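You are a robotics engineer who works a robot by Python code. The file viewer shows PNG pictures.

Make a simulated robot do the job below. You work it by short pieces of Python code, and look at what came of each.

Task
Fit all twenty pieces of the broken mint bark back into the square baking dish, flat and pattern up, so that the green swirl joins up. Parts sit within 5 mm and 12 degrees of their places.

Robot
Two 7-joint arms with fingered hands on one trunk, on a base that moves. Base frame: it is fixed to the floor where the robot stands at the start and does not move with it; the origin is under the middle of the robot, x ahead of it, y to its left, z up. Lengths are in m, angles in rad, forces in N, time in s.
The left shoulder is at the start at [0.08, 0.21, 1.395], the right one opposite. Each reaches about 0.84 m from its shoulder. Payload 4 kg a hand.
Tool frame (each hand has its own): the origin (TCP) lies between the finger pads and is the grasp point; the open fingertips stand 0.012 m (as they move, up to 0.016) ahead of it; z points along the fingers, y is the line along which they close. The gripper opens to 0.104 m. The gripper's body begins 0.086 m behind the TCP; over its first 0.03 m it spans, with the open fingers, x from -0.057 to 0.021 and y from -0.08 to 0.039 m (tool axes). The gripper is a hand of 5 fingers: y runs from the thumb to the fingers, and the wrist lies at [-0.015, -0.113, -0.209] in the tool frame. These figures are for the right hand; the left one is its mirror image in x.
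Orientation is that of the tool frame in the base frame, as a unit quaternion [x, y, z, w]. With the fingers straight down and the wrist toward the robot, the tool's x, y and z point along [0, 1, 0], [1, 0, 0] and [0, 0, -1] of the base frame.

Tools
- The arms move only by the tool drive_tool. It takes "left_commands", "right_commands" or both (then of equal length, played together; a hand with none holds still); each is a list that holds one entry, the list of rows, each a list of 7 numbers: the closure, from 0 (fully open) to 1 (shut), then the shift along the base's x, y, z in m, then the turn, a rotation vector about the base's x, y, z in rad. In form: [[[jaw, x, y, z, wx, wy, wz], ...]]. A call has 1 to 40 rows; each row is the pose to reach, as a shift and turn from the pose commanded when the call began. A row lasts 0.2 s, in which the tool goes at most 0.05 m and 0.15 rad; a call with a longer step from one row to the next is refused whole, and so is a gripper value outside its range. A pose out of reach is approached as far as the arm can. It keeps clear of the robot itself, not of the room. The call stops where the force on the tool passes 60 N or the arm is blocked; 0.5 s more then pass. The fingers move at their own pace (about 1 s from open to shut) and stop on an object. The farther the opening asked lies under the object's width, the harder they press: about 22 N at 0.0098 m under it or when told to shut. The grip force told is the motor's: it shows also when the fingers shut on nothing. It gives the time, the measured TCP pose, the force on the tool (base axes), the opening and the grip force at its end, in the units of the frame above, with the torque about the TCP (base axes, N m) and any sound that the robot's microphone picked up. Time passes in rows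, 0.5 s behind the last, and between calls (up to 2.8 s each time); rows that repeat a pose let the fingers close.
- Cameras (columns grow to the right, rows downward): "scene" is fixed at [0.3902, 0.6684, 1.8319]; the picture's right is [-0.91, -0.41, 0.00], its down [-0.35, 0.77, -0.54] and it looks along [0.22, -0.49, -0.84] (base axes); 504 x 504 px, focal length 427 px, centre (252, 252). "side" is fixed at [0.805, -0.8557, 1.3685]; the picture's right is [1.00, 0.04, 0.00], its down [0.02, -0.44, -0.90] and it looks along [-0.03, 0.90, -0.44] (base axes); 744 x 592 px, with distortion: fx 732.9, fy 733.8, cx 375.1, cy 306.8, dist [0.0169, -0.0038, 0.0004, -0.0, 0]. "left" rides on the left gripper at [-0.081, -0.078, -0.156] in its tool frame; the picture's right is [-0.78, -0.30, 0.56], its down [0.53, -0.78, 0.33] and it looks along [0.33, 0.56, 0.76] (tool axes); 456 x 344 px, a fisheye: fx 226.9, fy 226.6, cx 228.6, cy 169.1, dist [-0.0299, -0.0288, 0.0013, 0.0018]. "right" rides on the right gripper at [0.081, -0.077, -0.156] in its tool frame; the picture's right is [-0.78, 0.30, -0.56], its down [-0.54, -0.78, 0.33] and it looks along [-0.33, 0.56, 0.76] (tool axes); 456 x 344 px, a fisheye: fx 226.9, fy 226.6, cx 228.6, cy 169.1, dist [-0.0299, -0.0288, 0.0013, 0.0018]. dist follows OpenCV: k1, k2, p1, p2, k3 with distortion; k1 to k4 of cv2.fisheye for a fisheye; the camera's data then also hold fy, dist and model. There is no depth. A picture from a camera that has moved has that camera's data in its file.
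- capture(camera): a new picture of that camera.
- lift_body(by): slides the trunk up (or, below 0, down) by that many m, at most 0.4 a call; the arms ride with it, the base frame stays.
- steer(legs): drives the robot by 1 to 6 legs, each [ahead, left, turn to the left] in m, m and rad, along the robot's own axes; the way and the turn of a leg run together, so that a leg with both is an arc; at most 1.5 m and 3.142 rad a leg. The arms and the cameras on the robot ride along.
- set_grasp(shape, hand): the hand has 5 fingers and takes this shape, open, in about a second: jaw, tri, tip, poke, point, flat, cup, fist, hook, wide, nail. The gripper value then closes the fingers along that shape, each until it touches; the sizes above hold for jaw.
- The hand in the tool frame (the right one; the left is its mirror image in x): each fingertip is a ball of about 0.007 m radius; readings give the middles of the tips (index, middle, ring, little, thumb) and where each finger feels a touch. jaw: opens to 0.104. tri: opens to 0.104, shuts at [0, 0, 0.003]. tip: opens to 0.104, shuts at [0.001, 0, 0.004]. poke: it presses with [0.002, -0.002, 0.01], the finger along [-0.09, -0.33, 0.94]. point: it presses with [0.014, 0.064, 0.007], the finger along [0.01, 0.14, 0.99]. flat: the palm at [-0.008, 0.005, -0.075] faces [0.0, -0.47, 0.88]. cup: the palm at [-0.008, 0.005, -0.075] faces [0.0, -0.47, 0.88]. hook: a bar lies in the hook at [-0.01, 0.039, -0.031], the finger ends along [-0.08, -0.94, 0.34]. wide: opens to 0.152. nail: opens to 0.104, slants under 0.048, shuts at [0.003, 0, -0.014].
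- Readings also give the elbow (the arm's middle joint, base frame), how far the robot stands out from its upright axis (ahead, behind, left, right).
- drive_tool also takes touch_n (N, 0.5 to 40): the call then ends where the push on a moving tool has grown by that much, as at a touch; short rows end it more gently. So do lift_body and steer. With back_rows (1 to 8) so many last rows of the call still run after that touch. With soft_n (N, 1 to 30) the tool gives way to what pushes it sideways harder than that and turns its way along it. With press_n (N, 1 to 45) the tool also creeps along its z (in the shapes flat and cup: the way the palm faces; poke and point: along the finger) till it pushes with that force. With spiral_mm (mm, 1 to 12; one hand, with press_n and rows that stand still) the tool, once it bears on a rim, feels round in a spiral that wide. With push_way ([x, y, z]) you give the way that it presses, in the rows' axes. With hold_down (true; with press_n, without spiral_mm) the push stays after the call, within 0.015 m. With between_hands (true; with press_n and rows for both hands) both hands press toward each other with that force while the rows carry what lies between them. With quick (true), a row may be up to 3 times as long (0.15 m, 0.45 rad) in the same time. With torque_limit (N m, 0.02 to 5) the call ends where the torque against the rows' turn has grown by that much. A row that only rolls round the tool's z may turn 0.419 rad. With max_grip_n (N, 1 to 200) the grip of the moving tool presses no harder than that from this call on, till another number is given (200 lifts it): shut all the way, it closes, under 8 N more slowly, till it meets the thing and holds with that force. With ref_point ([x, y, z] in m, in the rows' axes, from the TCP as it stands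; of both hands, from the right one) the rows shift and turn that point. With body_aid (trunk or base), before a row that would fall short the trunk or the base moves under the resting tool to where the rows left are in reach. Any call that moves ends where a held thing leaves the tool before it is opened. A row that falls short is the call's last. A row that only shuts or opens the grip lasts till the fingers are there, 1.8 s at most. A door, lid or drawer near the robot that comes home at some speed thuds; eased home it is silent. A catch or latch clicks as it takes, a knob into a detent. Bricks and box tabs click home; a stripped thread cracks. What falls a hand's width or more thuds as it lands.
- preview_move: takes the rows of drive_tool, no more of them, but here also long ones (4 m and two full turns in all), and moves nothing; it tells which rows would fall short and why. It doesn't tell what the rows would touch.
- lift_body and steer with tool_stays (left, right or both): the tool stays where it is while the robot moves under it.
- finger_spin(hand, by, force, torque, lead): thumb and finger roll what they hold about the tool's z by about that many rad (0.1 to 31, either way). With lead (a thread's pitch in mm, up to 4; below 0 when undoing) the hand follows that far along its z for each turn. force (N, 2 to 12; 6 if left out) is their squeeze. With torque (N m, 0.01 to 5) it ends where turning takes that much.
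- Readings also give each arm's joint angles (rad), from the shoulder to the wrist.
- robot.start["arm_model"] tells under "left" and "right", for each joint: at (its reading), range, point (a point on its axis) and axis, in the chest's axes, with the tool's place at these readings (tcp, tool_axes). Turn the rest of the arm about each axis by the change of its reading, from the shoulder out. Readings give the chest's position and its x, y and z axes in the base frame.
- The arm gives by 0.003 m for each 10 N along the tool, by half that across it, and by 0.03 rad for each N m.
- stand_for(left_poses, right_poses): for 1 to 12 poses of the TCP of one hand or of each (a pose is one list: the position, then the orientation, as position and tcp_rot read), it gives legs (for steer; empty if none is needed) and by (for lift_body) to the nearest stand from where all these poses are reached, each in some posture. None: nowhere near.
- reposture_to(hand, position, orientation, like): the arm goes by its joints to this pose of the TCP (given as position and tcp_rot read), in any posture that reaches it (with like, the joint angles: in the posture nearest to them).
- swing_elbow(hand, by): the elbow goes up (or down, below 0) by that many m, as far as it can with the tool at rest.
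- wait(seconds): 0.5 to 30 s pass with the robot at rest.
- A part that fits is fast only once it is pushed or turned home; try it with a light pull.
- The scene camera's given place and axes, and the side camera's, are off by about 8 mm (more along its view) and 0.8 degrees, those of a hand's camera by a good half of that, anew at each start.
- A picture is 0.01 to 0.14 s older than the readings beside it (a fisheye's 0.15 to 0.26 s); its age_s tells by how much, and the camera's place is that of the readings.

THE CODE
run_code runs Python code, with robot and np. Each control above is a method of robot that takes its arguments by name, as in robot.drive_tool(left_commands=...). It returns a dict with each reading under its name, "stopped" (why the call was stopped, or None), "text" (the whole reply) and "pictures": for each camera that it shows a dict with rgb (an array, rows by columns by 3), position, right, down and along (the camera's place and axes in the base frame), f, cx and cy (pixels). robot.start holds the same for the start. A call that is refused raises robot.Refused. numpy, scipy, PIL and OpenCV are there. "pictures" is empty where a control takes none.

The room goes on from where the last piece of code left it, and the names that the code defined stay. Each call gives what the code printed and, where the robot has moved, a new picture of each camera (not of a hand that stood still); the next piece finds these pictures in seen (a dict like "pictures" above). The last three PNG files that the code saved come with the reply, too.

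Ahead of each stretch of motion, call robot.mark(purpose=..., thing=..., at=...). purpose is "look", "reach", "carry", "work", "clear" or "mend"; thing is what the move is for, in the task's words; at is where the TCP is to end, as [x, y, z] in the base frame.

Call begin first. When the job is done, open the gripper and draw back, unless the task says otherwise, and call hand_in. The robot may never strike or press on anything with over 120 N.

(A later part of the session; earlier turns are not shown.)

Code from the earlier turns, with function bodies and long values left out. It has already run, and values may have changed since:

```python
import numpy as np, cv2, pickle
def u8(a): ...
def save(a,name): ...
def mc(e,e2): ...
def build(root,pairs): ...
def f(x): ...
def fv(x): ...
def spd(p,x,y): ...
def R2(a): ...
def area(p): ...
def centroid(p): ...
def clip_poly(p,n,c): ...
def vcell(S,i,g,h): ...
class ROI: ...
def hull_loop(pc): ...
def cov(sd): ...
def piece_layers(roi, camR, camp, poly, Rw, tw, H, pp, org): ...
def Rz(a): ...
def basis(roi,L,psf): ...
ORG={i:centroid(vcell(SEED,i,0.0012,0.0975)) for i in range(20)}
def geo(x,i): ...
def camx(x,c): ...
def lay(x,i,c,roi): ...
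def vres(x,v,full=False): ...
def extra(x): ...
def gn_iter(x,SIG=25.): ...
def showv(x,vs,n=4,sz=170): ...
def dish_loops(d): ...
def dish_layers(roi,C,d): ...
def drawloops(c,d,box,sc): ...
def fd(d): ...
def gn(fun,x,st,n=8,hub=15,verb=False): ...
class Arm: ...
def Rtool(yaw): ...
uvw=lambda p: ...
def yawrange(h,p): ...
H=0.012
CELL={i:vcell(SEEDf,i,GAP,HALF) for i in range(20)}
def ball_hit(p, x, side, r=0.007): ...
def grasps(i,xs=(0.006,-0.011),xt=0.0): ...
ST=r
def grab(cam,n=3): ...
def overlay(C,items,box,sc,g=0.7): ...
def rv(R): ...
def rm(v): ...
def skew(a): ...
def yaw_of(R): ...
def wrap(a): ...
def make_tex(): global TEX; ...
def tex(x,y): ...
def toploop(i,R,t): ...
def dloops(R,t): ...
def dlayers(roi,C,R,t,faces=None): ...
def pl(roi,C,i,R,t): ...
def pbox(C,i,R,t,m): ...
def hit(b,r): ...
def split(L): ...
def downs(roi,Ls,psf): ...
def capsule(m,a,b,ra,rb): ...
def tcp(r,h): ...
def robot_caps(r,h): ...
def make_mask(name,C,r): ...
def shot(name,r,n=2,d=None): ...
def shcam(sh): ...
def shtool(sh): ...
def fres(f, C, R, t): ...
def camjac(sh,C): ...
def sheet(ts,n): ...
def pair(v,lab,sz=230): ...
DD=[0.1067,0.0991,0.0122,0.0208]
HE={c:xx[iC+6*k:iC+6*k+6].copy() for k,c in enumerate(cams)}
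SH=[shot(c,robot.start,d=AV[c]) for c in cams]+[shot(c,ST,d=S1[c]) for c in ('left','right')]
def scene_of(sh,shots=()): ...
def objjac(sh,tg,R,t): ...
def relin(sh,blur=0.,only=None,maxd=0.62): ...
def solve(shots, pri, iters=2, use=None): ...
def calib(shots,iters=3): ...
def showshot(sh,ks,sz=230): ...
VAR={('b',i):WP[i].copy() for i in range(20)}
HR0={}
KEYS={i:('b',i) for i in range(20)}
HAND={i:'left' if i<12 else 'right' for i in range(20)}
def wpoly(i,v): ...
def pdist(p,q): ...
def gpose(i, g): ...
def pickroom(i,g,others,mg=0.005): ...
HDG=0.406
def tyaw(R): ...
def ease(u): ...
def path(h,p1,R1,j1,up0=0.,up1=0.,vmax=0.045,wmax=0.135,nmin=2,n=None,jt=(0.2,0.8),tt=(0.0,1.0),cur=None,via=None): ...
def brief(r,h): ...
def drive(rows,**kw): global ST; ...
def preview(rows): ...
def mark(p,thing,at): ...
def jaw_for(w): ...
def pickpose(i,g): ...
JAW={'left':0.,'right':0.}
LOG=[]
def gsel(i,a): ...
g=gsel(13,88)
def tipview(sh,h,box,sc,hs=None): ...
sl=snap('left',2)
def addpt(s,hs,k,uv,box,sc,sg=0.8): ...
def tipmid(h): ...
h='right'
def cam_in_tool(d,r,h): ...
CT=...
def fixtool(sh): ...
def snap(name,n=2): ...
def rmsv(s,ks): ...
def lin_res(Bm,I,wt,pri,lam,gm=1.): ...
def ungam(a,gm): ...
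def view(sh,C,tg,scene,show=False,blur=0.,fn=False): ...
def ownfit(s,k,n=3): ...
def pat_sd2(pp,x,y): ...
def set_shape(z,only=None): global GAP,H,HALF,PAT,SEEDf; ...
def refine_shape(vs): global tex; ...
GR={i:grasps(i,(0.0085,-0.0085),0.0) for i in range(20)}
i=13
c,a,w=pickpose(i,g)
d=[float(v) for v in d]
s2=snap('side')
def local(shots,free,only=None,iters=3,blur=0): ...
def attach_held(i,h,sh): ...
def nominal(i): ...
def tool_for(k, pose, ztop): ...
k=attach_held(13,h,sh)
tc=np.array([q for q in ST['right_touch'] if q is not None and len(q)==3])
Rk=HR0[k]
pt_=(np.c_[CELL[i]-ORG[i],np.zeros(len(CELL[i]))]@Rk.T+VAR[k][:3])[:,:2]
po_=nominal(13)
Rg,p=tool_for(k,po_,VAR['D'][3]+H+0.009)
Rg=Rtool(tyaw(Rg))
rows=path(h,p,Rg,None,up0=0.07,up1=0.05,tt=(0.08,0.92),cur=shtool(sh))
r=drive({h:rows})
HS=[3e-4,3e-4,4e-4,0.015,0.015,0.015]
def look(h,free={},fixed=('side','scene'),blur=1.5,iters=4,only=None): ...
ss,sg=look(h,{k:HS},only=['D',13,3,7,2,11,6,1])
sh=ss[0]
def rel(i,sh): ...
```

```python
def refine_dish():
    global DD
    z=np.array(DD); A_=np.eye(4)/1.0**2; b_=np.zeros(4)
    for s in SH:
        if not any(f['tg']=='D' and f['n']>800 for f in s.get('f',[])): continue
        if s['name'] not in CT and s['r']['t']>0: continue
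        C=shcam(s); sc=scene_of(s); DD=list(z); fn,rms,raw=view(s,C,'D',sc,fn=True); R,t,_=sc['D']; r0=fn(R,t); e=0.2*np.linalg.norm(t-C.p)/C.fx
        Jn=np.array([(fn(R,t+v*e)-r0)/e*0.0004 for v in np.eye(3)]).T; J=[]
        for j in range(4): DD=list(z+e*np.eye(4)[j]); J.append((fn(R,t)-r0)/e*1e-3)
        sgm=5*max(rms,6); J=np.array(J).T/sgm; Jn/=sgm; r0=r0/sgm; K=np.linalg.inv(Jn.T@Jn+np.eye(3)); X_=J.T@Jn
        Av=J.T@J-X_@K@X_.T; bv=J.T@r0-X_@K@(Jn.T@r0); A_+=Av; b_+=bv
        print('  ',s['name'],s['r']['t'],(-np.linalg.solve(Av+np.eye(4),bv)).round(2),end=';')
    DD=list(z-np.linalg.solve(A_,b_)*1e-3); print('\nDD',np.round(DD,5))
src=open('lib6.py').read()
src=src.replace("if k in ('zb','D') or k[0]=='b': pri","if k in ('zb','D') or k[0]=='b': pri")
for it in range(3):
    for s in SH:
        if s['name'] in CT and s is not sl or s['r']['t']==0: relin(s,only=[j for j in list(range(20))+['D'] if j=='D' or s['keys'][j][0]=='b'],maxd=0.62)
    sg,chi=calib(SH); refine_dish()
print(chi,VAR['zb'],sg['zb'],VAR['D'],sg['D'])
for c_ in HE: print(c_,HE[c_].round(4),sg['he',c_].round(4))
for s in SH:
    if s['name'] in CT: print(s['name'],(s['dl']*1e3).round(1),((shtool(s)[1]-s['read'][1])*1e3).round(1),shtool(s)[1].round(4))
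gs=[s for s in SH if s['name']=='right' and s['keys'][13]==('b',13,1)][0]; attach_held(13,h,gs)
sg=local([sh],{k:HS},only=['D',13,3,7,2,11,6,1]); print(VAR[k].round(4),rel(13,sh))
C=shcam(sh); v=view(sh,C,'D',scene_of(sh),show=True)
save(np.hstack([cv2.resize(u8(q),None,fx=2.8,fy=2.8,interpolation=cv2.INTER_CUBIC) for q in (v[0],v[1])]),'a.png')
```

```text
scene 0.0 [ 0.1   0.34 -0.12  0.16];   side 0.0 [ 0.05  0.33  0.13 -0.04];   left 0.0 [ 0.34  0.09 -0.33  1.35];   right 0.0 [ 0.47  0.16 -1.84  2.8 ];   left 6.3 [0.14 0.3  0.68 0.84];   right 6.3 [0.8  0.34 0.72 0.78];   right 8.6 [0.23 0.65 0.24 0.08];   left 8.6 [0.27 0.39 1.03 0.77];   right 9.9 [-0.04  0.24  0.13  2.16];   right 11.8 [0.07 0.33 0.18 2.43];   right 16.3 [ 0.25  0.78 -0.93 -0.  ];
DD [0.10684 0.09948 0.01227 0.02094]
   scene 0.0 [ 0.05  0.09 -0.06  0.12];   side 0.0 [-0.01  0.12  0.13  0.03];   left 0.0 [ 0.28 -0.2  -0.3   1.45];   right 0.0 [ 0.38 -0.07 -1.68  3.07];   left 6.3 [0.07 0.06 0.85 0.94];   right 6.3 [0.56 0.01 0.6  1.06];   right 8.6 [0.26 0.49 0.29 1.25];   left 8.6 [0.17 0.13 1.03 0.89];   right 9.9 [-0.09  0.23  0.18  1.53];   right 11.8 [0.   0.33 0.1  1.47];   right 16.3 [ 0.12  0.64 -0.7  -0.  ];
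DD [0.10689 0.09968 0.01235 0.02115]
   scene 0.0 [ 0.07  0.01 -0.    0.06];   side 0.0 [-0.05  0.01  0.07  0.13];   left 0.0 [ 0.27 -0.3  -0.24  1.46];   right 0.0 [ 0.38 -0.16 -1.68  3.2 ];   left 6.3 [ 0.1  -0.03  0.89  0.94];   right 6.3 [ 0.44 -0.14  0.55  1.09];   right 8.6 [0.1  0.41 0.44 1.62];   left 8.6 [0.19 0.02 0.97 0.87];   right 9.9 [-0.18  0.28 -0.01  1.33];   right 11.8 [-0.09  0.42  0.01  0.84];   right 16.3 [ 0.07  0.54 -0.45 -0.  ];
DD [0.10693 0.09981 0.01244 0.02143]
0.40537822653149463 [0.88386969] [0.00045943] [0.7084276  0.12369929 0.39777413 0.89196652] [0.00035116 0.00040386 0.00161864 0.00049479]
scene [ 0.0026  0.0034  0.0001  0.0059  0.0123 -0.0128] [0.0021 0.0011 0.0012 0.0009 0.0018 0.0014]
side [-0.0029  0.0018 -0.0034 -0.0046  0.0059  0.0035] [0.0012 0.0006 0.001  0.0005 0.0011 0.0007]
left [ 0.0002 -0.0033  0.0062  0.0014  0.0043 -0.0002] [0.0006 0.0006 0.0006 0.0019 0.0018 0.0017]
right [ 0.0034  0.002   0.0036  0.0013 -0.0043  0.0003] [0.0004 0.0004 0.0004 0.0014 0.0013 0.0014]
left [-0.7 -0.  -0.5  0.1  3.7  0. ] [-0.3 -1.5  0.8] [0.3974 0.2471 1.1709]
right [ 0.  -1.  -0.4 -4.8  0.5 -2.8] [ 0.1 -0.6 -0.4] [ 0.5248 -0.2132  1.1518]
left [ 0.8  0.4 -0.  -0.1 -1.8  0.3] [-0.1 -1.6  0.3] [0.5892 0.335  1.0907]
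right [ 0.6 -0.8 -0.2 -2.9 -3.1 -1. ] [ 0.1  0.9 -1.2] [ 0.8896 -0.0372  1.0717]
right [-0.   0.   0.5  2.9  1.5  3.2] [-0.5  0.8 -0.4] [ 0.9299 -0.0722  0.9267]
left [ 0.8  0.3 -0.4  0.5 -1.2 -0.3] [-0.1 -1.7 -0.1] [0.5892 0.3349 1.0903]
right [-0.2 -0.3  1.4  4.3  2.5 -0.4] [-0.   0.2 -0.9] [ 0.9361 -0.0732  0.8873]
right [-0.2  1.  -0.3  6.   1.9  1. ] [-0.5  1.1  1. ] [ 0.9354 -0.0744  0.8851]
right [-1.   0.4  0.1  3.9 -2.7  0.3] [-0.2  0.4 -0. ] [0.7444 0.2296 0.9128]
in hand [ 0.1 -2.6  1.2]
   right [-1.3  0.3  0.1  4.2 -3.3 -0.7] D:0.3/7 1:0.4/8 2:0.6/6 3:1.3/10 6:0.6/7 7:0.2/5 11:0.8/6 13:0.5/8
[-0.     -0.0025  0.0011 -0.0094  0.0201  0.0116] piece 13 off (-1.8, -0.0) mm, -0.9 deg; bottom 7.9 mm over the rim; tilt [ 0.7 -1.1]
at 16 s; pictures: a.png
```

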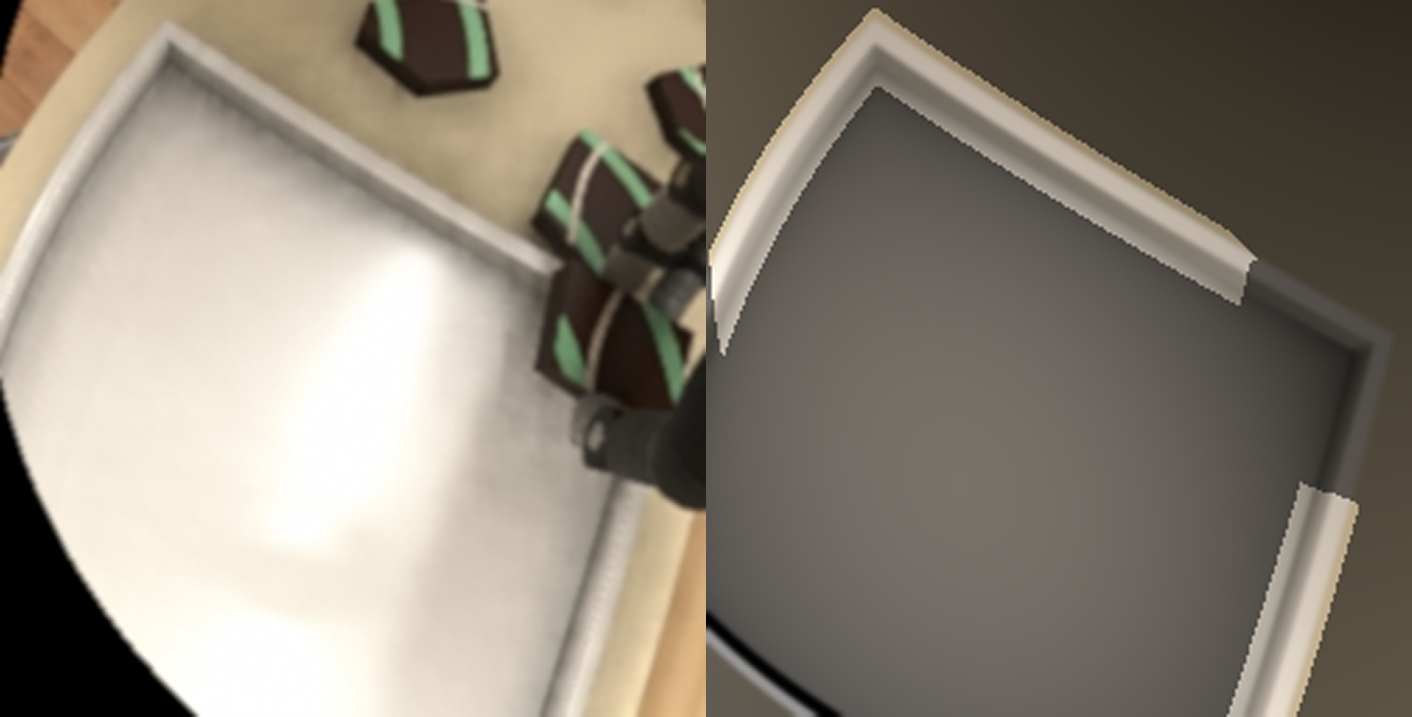

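```python
def corr_to(i,sh,pose,zbot):
    # shift and turn of the tool that bring the held piece to pose with its bottom zbot over the rim
    R,t,_=scene_of(sh)[i]; Rt,pt=shtool(sh); dy=wrap(pose[2]-yaw_of(R)); tn=np.r_[pose[:2],VAR['D'][3]+H+zbot]
    return tn+Rz(dy)@(pt-t)-pt,dy
po_=nominal(13); po_[:2]+=R2(VAR['D'][2])@np.array([-0.0007,-0.0007])
d,dy=corr_to(13,sh,po_,0.0015); print(d,dy)
rows=[[1.0]+list(d*[f,f,fz])+[0,0,dy*f] for f,fz in ((0.6,0.3),(1,0.7),(1,1))]+[[1.0,d[0],d[1],d[2]-0.0007*n,0,0,dy] for n in range(1,10)]
rows=[[float(v) for v in r_] for r_ in rows]
r=drive({h:rows},touch_n=1.5)
ss,sg=look(h,{k:HS},only=['D',13,3,7,2,11,6,1],fixed=('side',)); sh=ss[0]; print(VAR[k].round(4),rel(13,sh),shtool(sh)[1]-VAR['D'][3])
save(tipview(ss[1],'right',(320,225,410,295),12,sh),'a.png')
save(overlay(shcam(sh),[(l,(0,0,255)) for l in dloops(*scene_of(sh)['D'][:2])[2:3]]+[(toploop(13,*scene_of(sh)[13][:2]),(255,0,0))],(150,140,290,290),7),'b.png')
```

```text
[ 0.00120239 -0.00019928 -0.00637393] 0.015465407257158947
right t18.3 p[0.7456 0.2274 0.9066] yaw87.8 tilt[-0.1  0.1] op29.1 gf6.4 F[0.5, 0.1, -0.5] tipz[3.8 3.8 3.1] STOP stopped in row 8 (right hand): the force on the tool changed by as much as was asked; the commanded pose now lies on the row's line, as far along as the tool got
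   ["right joints allow a turn about the tool's z of: [2.793, -0.873]", "stopped in row 8 (right hand): the force on the tool changed by as much as was asked; the commanded pose now lies on the row's line, as far along as the tool got", 'right_touch: [[0.0081, 0.0147, 0.0042], [-0.0082, 0.0143, 0.0044], -, -, [-0.0003, -0.0188, 0.003]]']
   right [-1.3 -0.1  0.   3.  -0.9 -1.5] D:0.5/7 1:0.5/7 2:0.3/5 3:1.2/9 6:0.6/7 7:0.3/5 11:1.1/5 13:0.5/8
   side [0. 0. 0. 0. 0. 0.] D:0.3/15 3:0.5/13
[ 0.0001 -0.0026  0.0012 -0.0089  0.025   0.0068] piece 13 off (-1.2, -2.5) mm, 0.6 deg; bottom -0.6 mm over the rim; tilt [ 1. -1.] [-0.14631763 -0.66432654  0.01242404]
at 18 s; pictures: scene, right, side, a.png, b.png
```

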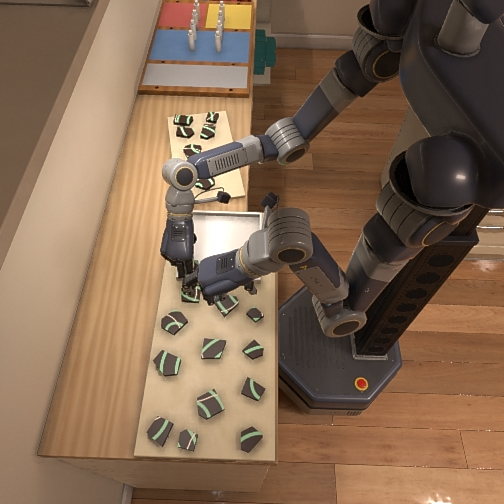

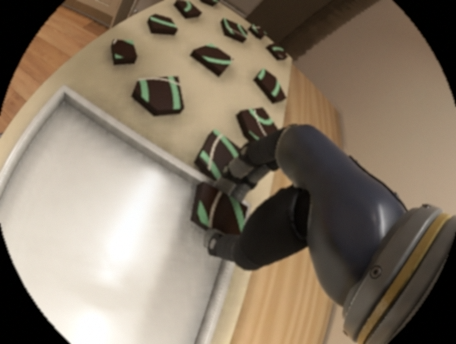

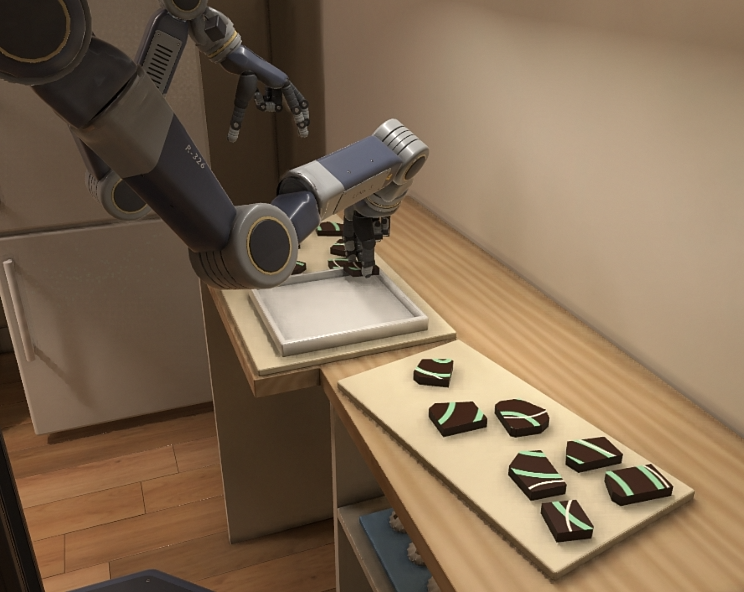

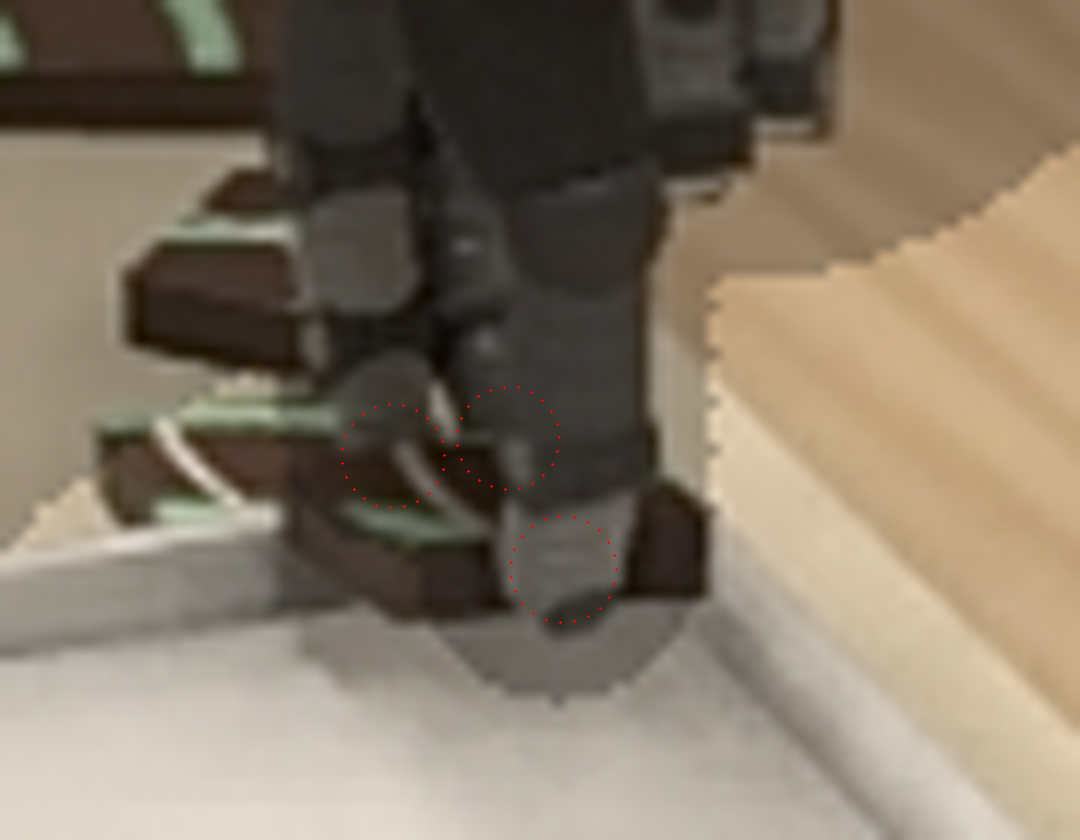

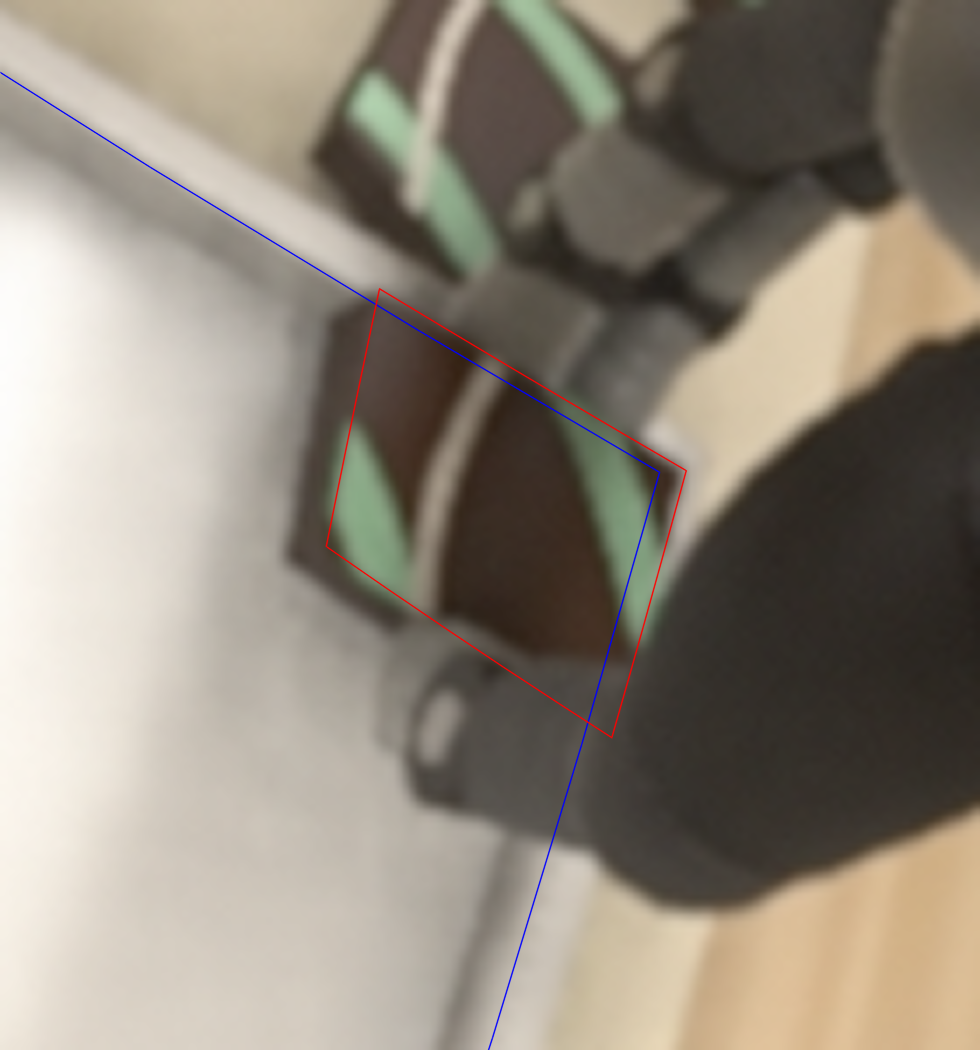

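```python
def small(h,d,dy,n=2,still=2,j=None,**kw):
    j=JAW[h] if j is None else j
    rows=[[j]+list(np.array(d)*f)+[0,0,dy*f] for f in list(ease(np.arange(1,n+1)/n))+[1]*still]
    r=drive({h:[[float(v) for v in r_] for r_ in rows]},**kw); print('   mean F',r.get(h+'_mean force')); return r
p0=shtool(sh)[1]; d,dy=corr_to(13,sh,nominal(13),-0.0016); print(d*1e3,dy)
r=small(h,d,dy)
ss,sg=look(h,{k:HS},only=['D',13,3,7,2,11,6,1],fixed=(),blur=0); sh=ss[0]; print(VAR[k].round(4),rel(13,sh),'moved',((shtool(sh)[1]-p0)*1e3).round(1),sg['s',id(sh)].round(4))
```

```text
[ 0.19160252  2.82469433 -1.04857137] -0.010753828771728369
right t19.1 p[0.7463 0.2296 0.9059] yaw87.4 tilt[-0.1  0.1] op29.1 gf6.1 F[-0.7, 0.1, 1.5] tipz[3.9 4.  3.1]
   ["right joints allow a turn about the tool's z of: [2.618, -0.873]", 'right_touch: [[0.0094, 0.0154, 0.0058], [-0.0094, 0.0162, 0.0051], -, -, [0.0, -0.0199, 0.0027]]']
   mean F [-0.32, -0.17, 1.46]
   right [-0.3  0.1 -0.8  2.3 -2.7 -0.6] D:0.6/7 1:0.4/8 2:0.7/5 3:1.0/10 6:0.7/8 7:0.4/7 11:1.0/5 13:0.4/8
[ 0.0001 -0.0029  0.0012 -0.0095  0.0213  0.0071] piece 13 off (0.6, 0.1) mm, 0.2 deg; bottom -0.6 mm over the rim; tilt [ 0.8 -1. ] moved [0.5 3.4 0. ] [0.0001 0.0001 0.0002 0.0009 0.0011 0.0006]
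at 19 s; pictures: scene, right, side
```

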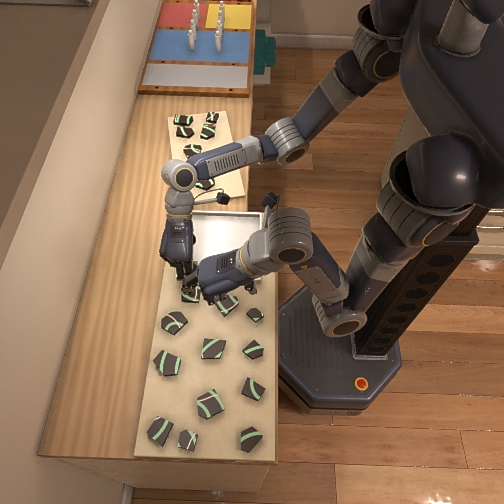

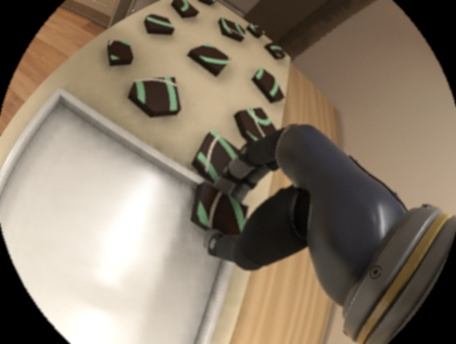

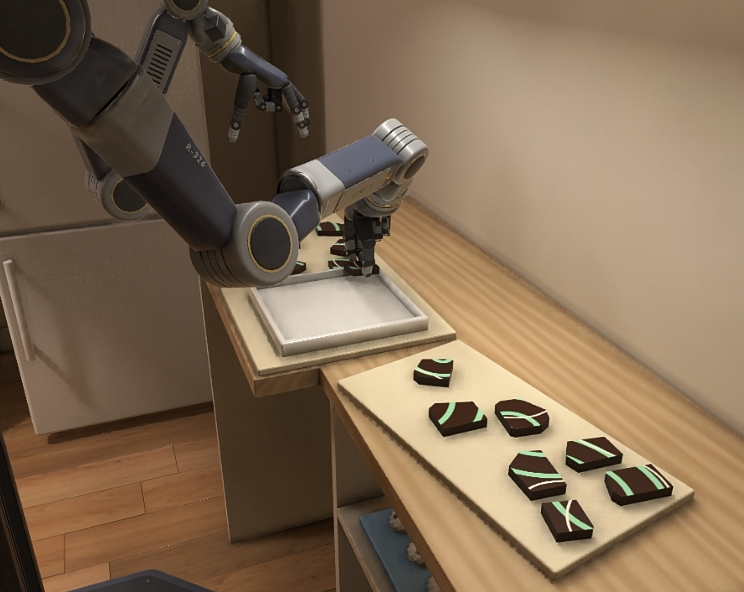

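```python
mark('clear','mint bark piece for the far left corner',shtool(sh)[1]+[0,0,0.0007])
jo=jaw_for(w+0.004)
def detach(i,sh):
    R,t,_=scene_of(sh)[i]; VAR['d',i]=np.r_[t[:2],yaw_of(R)]; KEYS[i]=('d',i); return VAR['d',i].copy()
v0=detach(13,sh)
r=drive({h:[[1.0,0,0,0.0007,0,0,0],[jo,0,0,0.0007,0,0,0],[jo,0,0,0.0007,0,0,0]]})
ss,sg=look(h,{('d',13):[0.003,0.003,0.1],'zd':[0.001]},only=['D',13,3,7,2,11,6,1],fixed=('side',),iters=5); sh=ss[0]
print(rel(13,sh),VAR['zd'],sg['d',13],sg['zd'])
save(sheet(sum([showshot(s,[13],330) for s in ss],[]),2),'a.png')
save(overlay(shcam(sh),[(l,(0,0,255)) for l in dloops(*scene_of(sh)['D'][:2])[2:3]]+[(toploop(13,*scene_of(sh)[13][:2]),(255,0,0))],(150,140,290,290),7),'b.png')
```

```text
right t20.4 p[0.7461 0.2317 0.9068] yaw87.4 tilt[-0.   0.1] op35.0 gf0.0 F[0.6, -0.2, 1.2] tipz[4.6 4.3 2.3]
   ["right joints allow a turn about the tool's z of: [2.618, -0.873]"]
   right [-0.4  0.  -0.4  4.1 -3.   0.7] D:0.7/10 1:0.5/7 2:0.4/5 3:1.3/9 6:0.8/7 7:0.3/5 11:0.9/5 13:0.3/10
   side [0. 0. 0. 0. 0. 0.] D:0.3/15 3:0.2/12
piece 13 off (-0.9, -0.8) mm, 2.0 deg; bottom -12.0 mm over the rim; tilt [0. 0.] [-0.00025159] [0.00025954 0.00048115 0.0045038 ] [0.00082485]
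at 20 s; pictures: scene, right, side, a.png, b.png
```

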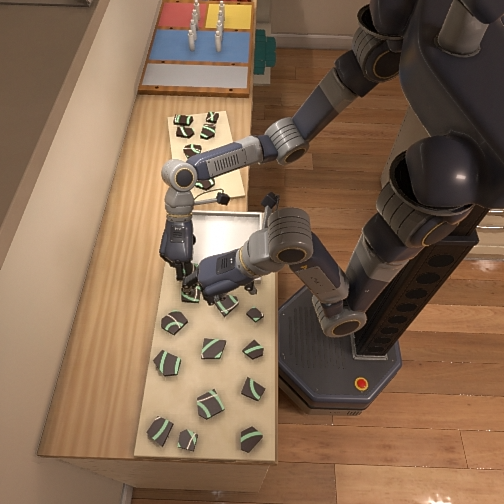

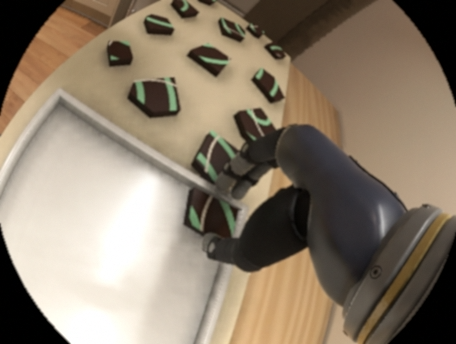

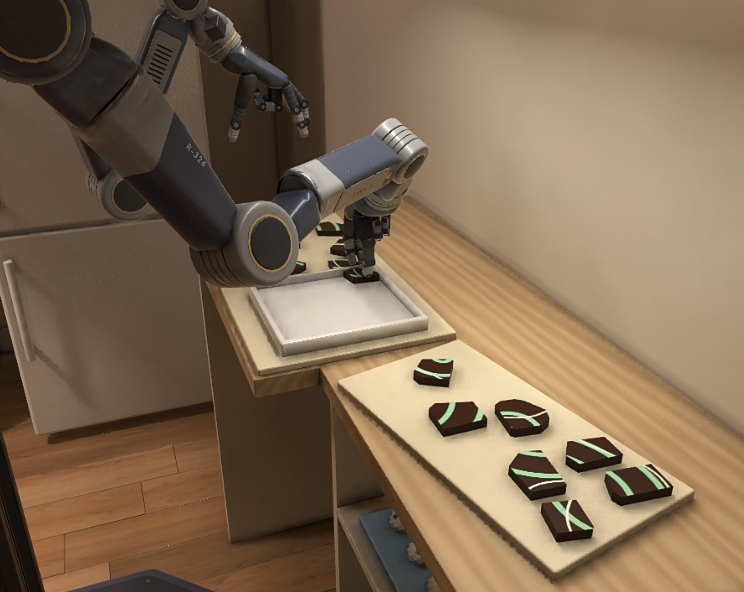

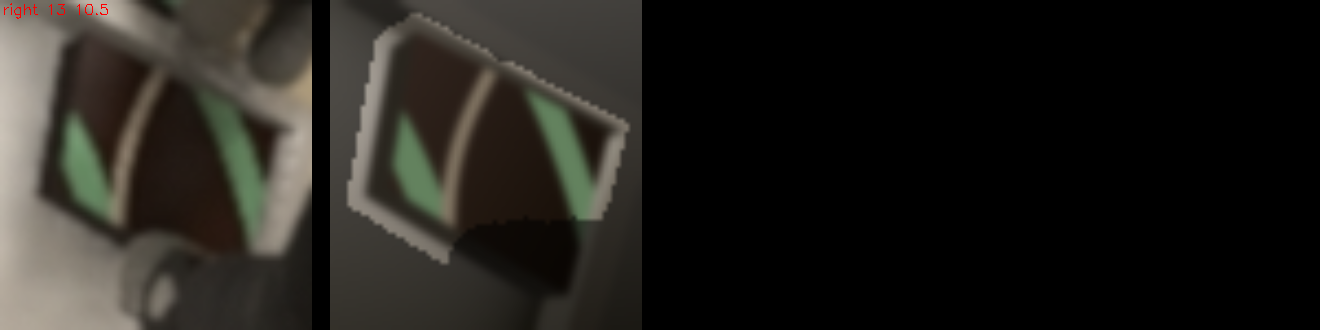

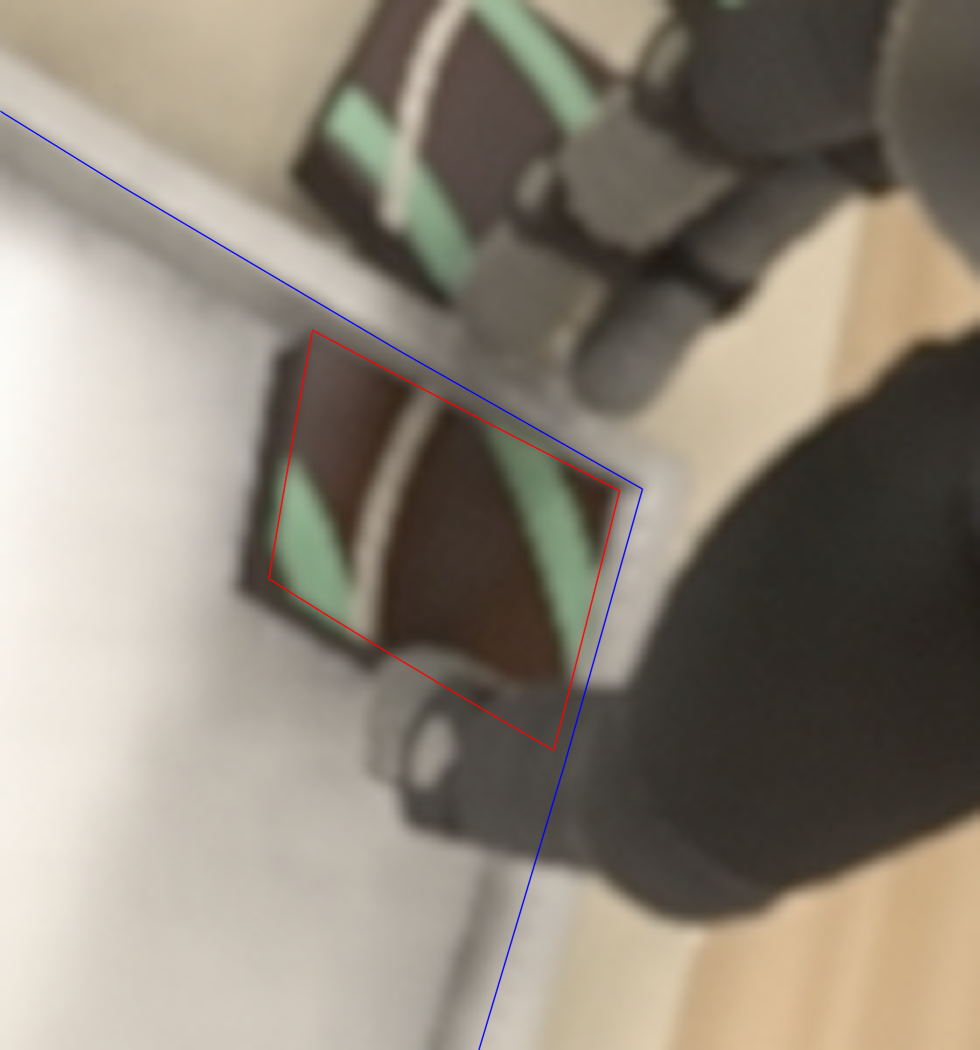

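```python
lib8=r'''
ZIN=0.0033
def near_keys(sh,n=7):
    C=shcam(sh); sc=scene_of(sh); pt=shtool(sh)[1]
    ks=sorted([j for j in sc if j!='D'],key=lambda j:np.linalg.norm(sc[j][1]-pt))[:n]
    return ks+(['D'] if np.linalg.norm(sc['D'][1]-pt)<0.3 else [])
def look(h,free={},fixed=(),blur=1.5,iters=4,n=12,sd=3e-4):
    sh=snap(h); ss=[sh]; only=near_keys(sh,n); free=dict(free)
    for j in only:
        if j!='D' and KEYS[j][0]=='d' and KEYS[j] not in free and sd: free[KEYS[j]]=[sd,sd,sd/0.025]
    for c_ in fixed:
        s=snap(c_,1); s['mate']=sh; ss.append(s)
    sg=local(ss,free,only=only,blur=blur,iters=iters)
    if LOG and h in LOG[-1][0]:
        rows=LOG[-1][0][h]; sh['li']=len(LOG)-1
        if h in LAST and LAST[h].get('li')==len(LOG)-2 or (h in LAST and not any(h in l[0] for l in LOG[LAST[h].get('li',0)+1:-1]) and LAST[h].get('li')!=sh['li']):
            R0,p0=shtool(LAST[h]); R1,p1=shtool(sh); e=p1-p0-rows[-1][1:4]
            print('   went off by',(np.r_[R2(HDG).T@e[:2],e[2]]*1e3).round(1),'mm, yaw %.1f'%np.degrees(rv(R1@R0.T@rm(rows[-1][4:]).T)[2]),'tilt',np.degrees(R2(HDG).T@R1[:2,2]).round(1))
    LAST[h]=sh
    return ss,sg
def cur(h):
    s=LAST.get(h)
    return shtool(s) if s is not None and not any(h in l[0] for l in LOG[s.get('li',-1)+1:]) else tcp(ST,h)
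def hover_rows(i,g,up0=0.06,mg=0.010,**kw):
    h=HAND[i]; c,a,w=pickpose(i,g); Rg=Rtool(a); p=np.r_[c,VAR['zb'][0]+0.019]-Rg@np.array([0,-0.0008,0])
    return path(h,p,Rg,jaw_for(w+mg-0.002),up0=up0,up1=0.06,tt=(0.06,0.92),cur=cur(h),**kw),p
def go_hover(i,g,**kw):
    h=HAND[i]; rows,p=hover_rows(i,g,**kw); tx=preview({h:rows})
    if not tx.startswith('every row'): print(tx); return False
    mark('reach',NAME(i),p-[0,0,0.016]); drive({h:rows}); return True
def NAME(i): return 'mint bark piece %d'%(len([1 for k in KEYS.values() if k[0]=='d'])+1)
def pick(i,g,force=5,fresh=True):
    h=HAND[i]; k=KEYS[i]
    if fresh: ss,sg=look(h,{k:[5e-4,5e-4,0.02]})
    sh=LAST[h]; c,a,w=pickpose(i,g); Rg=Rtool(a); p=np.r_[c,VAR['zb'][0]+ZIN]-Rg@np.array([0,-0.0008,0]); R0,p0=shtool(sh)
    d=p-p0+[0,0,-ZLAG]; w_=rv(Rg@R0.T); w_[:2]*=0.7; print('   pick shift',(d*1e3).round(1),np.degrees(w_).round(1),'w %.1f'%(w*1e3))
    rows=[[JAW[h],d[0]*f,d[1]*f,d[2]*fz]+list(w_*f) for f,fz in ((0.7,0.3),(1,0.75),(1,1))]; rows+=[[1.0]+rows[-1][1:]]*2
    r=drive({h:[[float(v) for v in q] for q in rows]},max_grip_n=force)
    k1=('b',i,len(LOG)); VAR[k1]=VAR[k].copy(); KEYS[i]=k1
    ss,sg=look(h,{k1:[0.003,0.003,0.1]},iters=5); print('   piece moved',((VAR[k1]-VAR[k])*[1e3,1e3,57.3]).round(1))
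    return attach_held(i,h,ss[0])
ZLAG=0.0005
def lay2w(i,off):
    p=nominal(i); p[:2]+=R2(p[2])@np.array(off[:2])*1e-3; p[2]+=np.radians(off[2]) if len(off)>2 else 0
    return p
def carry(i,off,zb=0.005,**kw):
    h=HAND[i]; k=KEYS[i]; Rg,p=tool_for(k,lay2w(i,off),VAR['D'][3]+H+zb); Rg=Rtool(tyaw(Rg))
    rows=path(h,p,Rg,None,up0=0.07,up1=0.055,tt=(0.08,0.92),cur=cur(h),**kw); tx=preview({h:rows})
    if not tx.startswith('every row'): print(tx); return None
    mark('carry',NAME(i),p-[0,0,zb+0.002]); drive({h:rows})
    ss,sg=look(h,{k:HS}); print(rel(i,ss[0])); gaps(i,ss[0]); return ss[0]
def sep(P,Q):
    best=-1
    for A_,B_ in ((P,Q),(Q,P)):
        t=np.roll(A_,-1,0)-A_; n=np.c_[t[:,1],-t[:,0]]/np.linalg.norm(t,axis=1,keepdims=True)
        best=max(best,((B_@n.T).min(0)-(A_*n).sum(1)).max())
    return best
def gaps_at(i,v,HI=0.0992):
    P=wpoly(i,v); D=VAR['D']; out={}
    for j in range(20):
        if j!=i and KEYS[j][0]=='d' and np.linalg.norm(ORG[i]-ORG[j])<0.075:
            s=sep(P,wpoly(j,VAR[KEYS[j]]))
            if s<0.008: out[j]=s
    q=(P-D[:2])@R2(D[2])
    for nm,s in (('far',HI-q[:,0].max()),('near',HI+q[:,0].min()),('left',HI-q[:,1].max()),('right',HI+q[:,1].min())):
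        if s<0.008: out[nm]=s
    return out
def gaps(i,sh=None):
    if KEYS[i][0]=='h': R,t,_=scene_of(sh)[i]; v=np.r_[t[:2]-H*R[:2,2],yaw_of(R)]
    else: v=VAR[KEYS[i]]
    print('   gaps',{j:round(float(s)*1e3,1) for j,s in gaps_at(i,v).items()})
def offs_of(i):
    D=VAR['D']; v=VAR[KEYS[i]]; return np.r_[(R2(D[2]).T@(v[:2]-D[:2])-ORG[i])*1e3,np.degrees(wrap(v[2]-D[2]))]
def status():
    print('  '.join('%d(%.1f,%.1f,%.1f)'%(j,*offs_of(j)) for j in range(20) if KEYS[j][0]=='d'))
def shift_to(i,off,zb,n=2,sd=3e-4,**kw):
    h=HAND[i]; k=KEYS[i]; sh=LAST[h]; d,dy=corr_to(i,sh,lay2w(i,off),zb*1e-3)
    if d[2]<-0.003:
        rows=[[JAW[h],d[0]*f,d[1]*f,d[2]*fz,0,0,dy*f] for f,fz in ((0.7,0.15),(1,0.45),(1,0.8),(1,1),(1,1),(1,1))]
        r=drive({h:[[float(v) for v in q] for q in rows]},**kw); print('   mean F',r.get(h+'_mean force'))
    else: small(h,d,dy,n=n,**kw)
    ss,sg=look(h,{k:HS},blur=1.0,sd=sd); print(rel(i,ss[0]),'| tool over rim %.1f'%((shtool(ss[0])[1][2]-VAR['D'][3])*1e3),'in hand',(VAR[k][:3]*1e3).round(1)); gaps(i,ss[0]); return ss[0]
def release(i,w,dz=0.0003,extra=0.008):
    h=HAND[i]; sh=LAST[h]; mark('clear',NAME(i),shtool(sh)[1]+[0,0,dz]); v0=detach(i,sh); jo=jaw_for(w+extra); Rt=shtool(sh)[0]
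    drive({h:[[jo,0,0,dz,0,0,0],[jo,0,0,dz,0,0,0]]})
    ss,sg=look(h,{('d',i):[0.003,0.003,0.1]},iters=5,sd=6e-4); e=VAR['d',i]-v0
    print('   settled by (tool x,y)',(Rt[:2,:2].T@e[:2]*1e3).round(1),'%.1f deg'%np.degrees(e[2])); status(); gaps(i)
    return ss[0]
def pic(sh,ks,name='a.png',box=(130,130,310,310),sc=5):
    s=scene_of(sh); it=[(l,(0,0,255)) for l in dloops(*s['D'][:2])[2:3]]+[(toploop(j,*s[j][:2]),(255,0,0) if s[j][2]=='held' else (255,220,0)) for j in ks]
    save(overlay(shcam(sh),it,box,sc),name)
'''
open('lib8.py','w').write(lib8); exec(lib8)
LAST={'right':sh}; sh['li']=len(LOG)-1; VAR['zd'][:]=-0.0002
for g_ in GR[15][:5]: print(np.round(g_,3),pickroom(15,g_,[j for j in range(20) if KEYS[j][0]=='b']))
i=15; g=gsel(15,4); go_hover(i,g)
ss,sg=look('right',{KEYS[i]:[5e-4,5e-4,0.02]},fixed=('side',))
pic(ss[0],[15,16,18,19,14])
```

```text
[2.920e-01 8.400e+01 0.000e+00 3.600e-02 1.646e+00 4.290e+00 9.000e-03
 2.000e+00 0.000e+00] (0.00046101100373232423, 16)
[ 3.220e-01  2.680e+02  0.000e+00  3.600e-02 -2.900e-01 -5.646e+00
  1.600e-02  0.000e+00  2.000e+00] (0.0007623222207337934, 16)
[4.180e+00 6.000e+00 4.000e-03 5.600e-02 6.000e+00 1.318e+01 5.000e-03
 1.000e+00 4.000e+00] (0.005883955358409263, 18)
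[ 9.6920e+00  3.5200e+02 -2.0000e-03  5.4000e-02 -8.0000e+00 -2.5876e+01
  4.0000e-03  1.0000e+00  3.0000e+00] (0.006117342240024907, 18)
[1.0213e+01 1.5600e+02 1.0000e-03 5.5000e-02 9.8760e+00 2.4000e+01
 4.0000e-03 3.0000e+00 1.0000e+00] (0.006384130126524977, 18)
right t24.6 p[ 1.0139 -0.2221  0.9056] yaw4.2 tilt[-0.5 -0.1] op66.0 gf0.1 F[0.0, -0.8, 0.3] tipz[3.9 3.4 3.6]
   ["right joints allow a turn about the tool's z of: [2.269, -1.047]"]
   right [-0.5 -0.8 -1.3 -2.5 -3.9  0.4] 14:1.3/9 15:0.7/6 17:2.0/14 18:0.7/8 19:0.3/10
   side [0. 0. 0. 0. 0. 0.] 12:0.6/15 14:0.1/13 15:0.4/10 16:0.3/12 17:0.5/13 18:0.3/11 19:0.2/12
   went off by [-0.5 -1.1  0.2] mm, yaw 0.1 tilt [-0.3 -0.2]
at 25 s; pictures: scene, right, side, a.png
```

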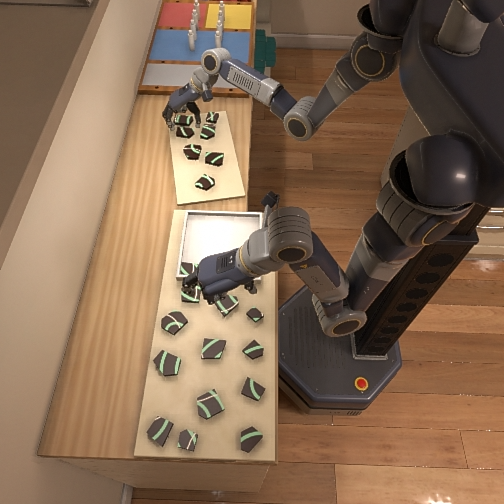

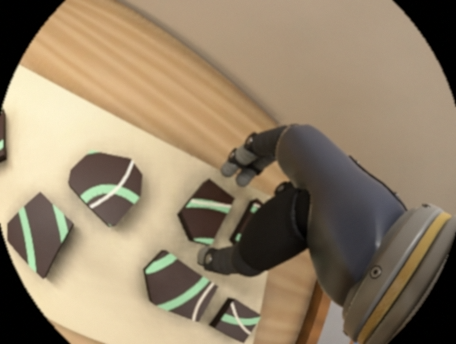

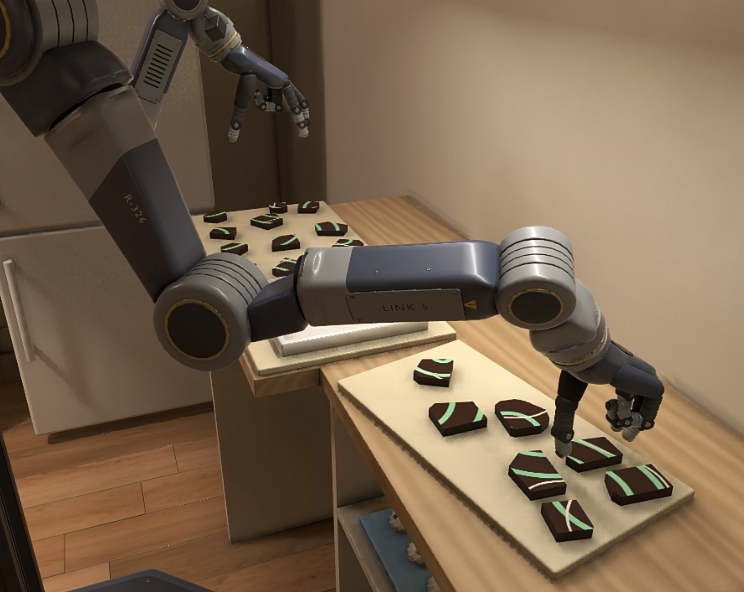

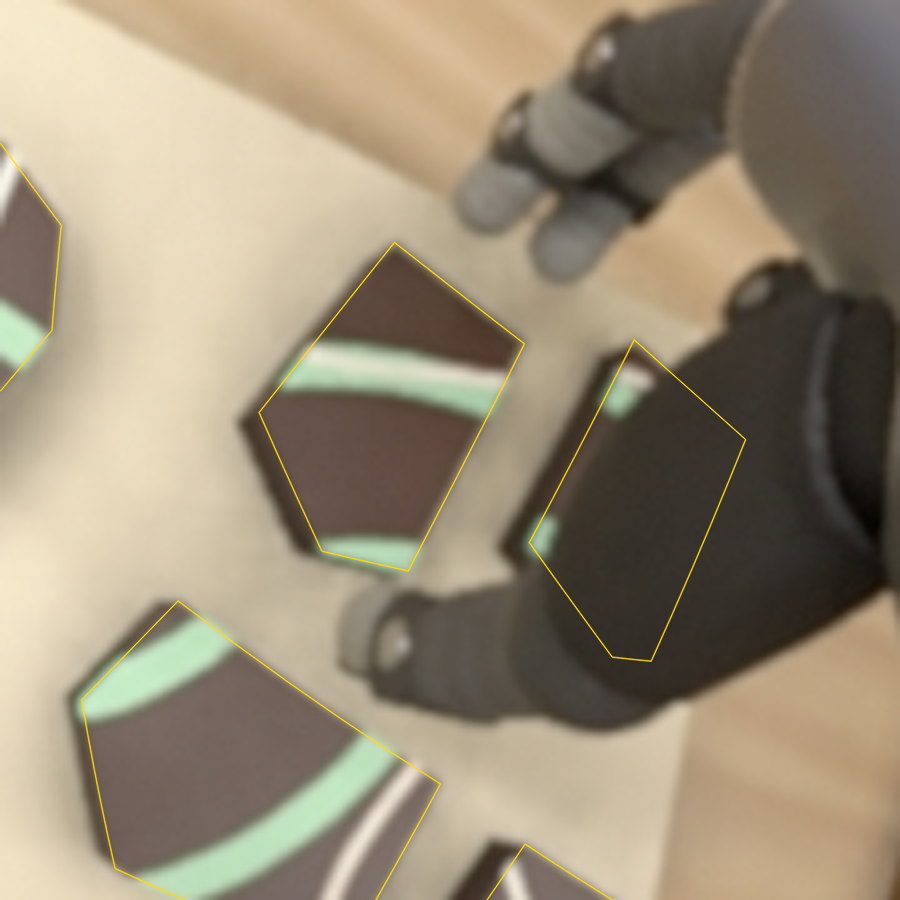

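```python
def recal():
    sg,chi=calib(SH,2); print('   calib chi %.2f zb %.4f D'%(chi,VAR['zb'][0]),VAR['D'].round(4),'he',{c:(HE[c]*1e3).round(1).tolist() for c in CT})
for it in range(2): recal(); relin(LAST['right'],only=[14,15,17,18,19,16])
k=pick(i,g,fresh=False)
pic(LAST['right'],[15])
```

```text
calib chi 0.39 zb 0.8841 D [0.7087 0.1238 0.3995 0.8923] he {'right': [2.8, 2.1, 3.7, 2.2, -2.4, -0.4], 'left': [0.1, -3.5, 6.3, 1.1, 4.6, -1.0]}
   calib chi 0.39 zb 0.8841 D [0.7087 0.1238 0.3996 0.8923] he {'right': [2.8, 2.1, 3.7, 2.3, -2.4, -0.5], 'left': [0.1, -3.5, 6.3, 1.1, 4.6, -1.0]}
   pick shift [  0.1   1.6 -16.6] [ 0.1 -0.2  0.1] w 56.6
right t26.9 p[ 1.0151 -0.2203  0.8889] yaw3.7 tilt[0.1 0.1] op51.5 gf4.7 F[0.4, 0.4, 0.6] tipz[3.8 3.9 2.9]
   ["right joints allow a turn about the tool's z of: [2.269, -1.047]", 'right_touch: [[0.0087, 0.0268, 0.0034], [-0.0085, 0.0239, 0.0044], -, -, [0.0016, -0.0311, 0.0042]]']
   right [-0.2  1.5  0.4 -3.1 -2.  -0.3] 14:1.0/9 15:0.9/11 17:1.6/15 18:0.6/9 19:0.3/10
   went off by [0.4 0.4 0.3] mm, yaw -0.6 tilt [ 0.1 -0.1]
   piece moved [-2.1 -0.1  1.1]
in hand [ 4.5 -2.7  3.1]
at 27 s; pictures: scene, right, side, a.png
```

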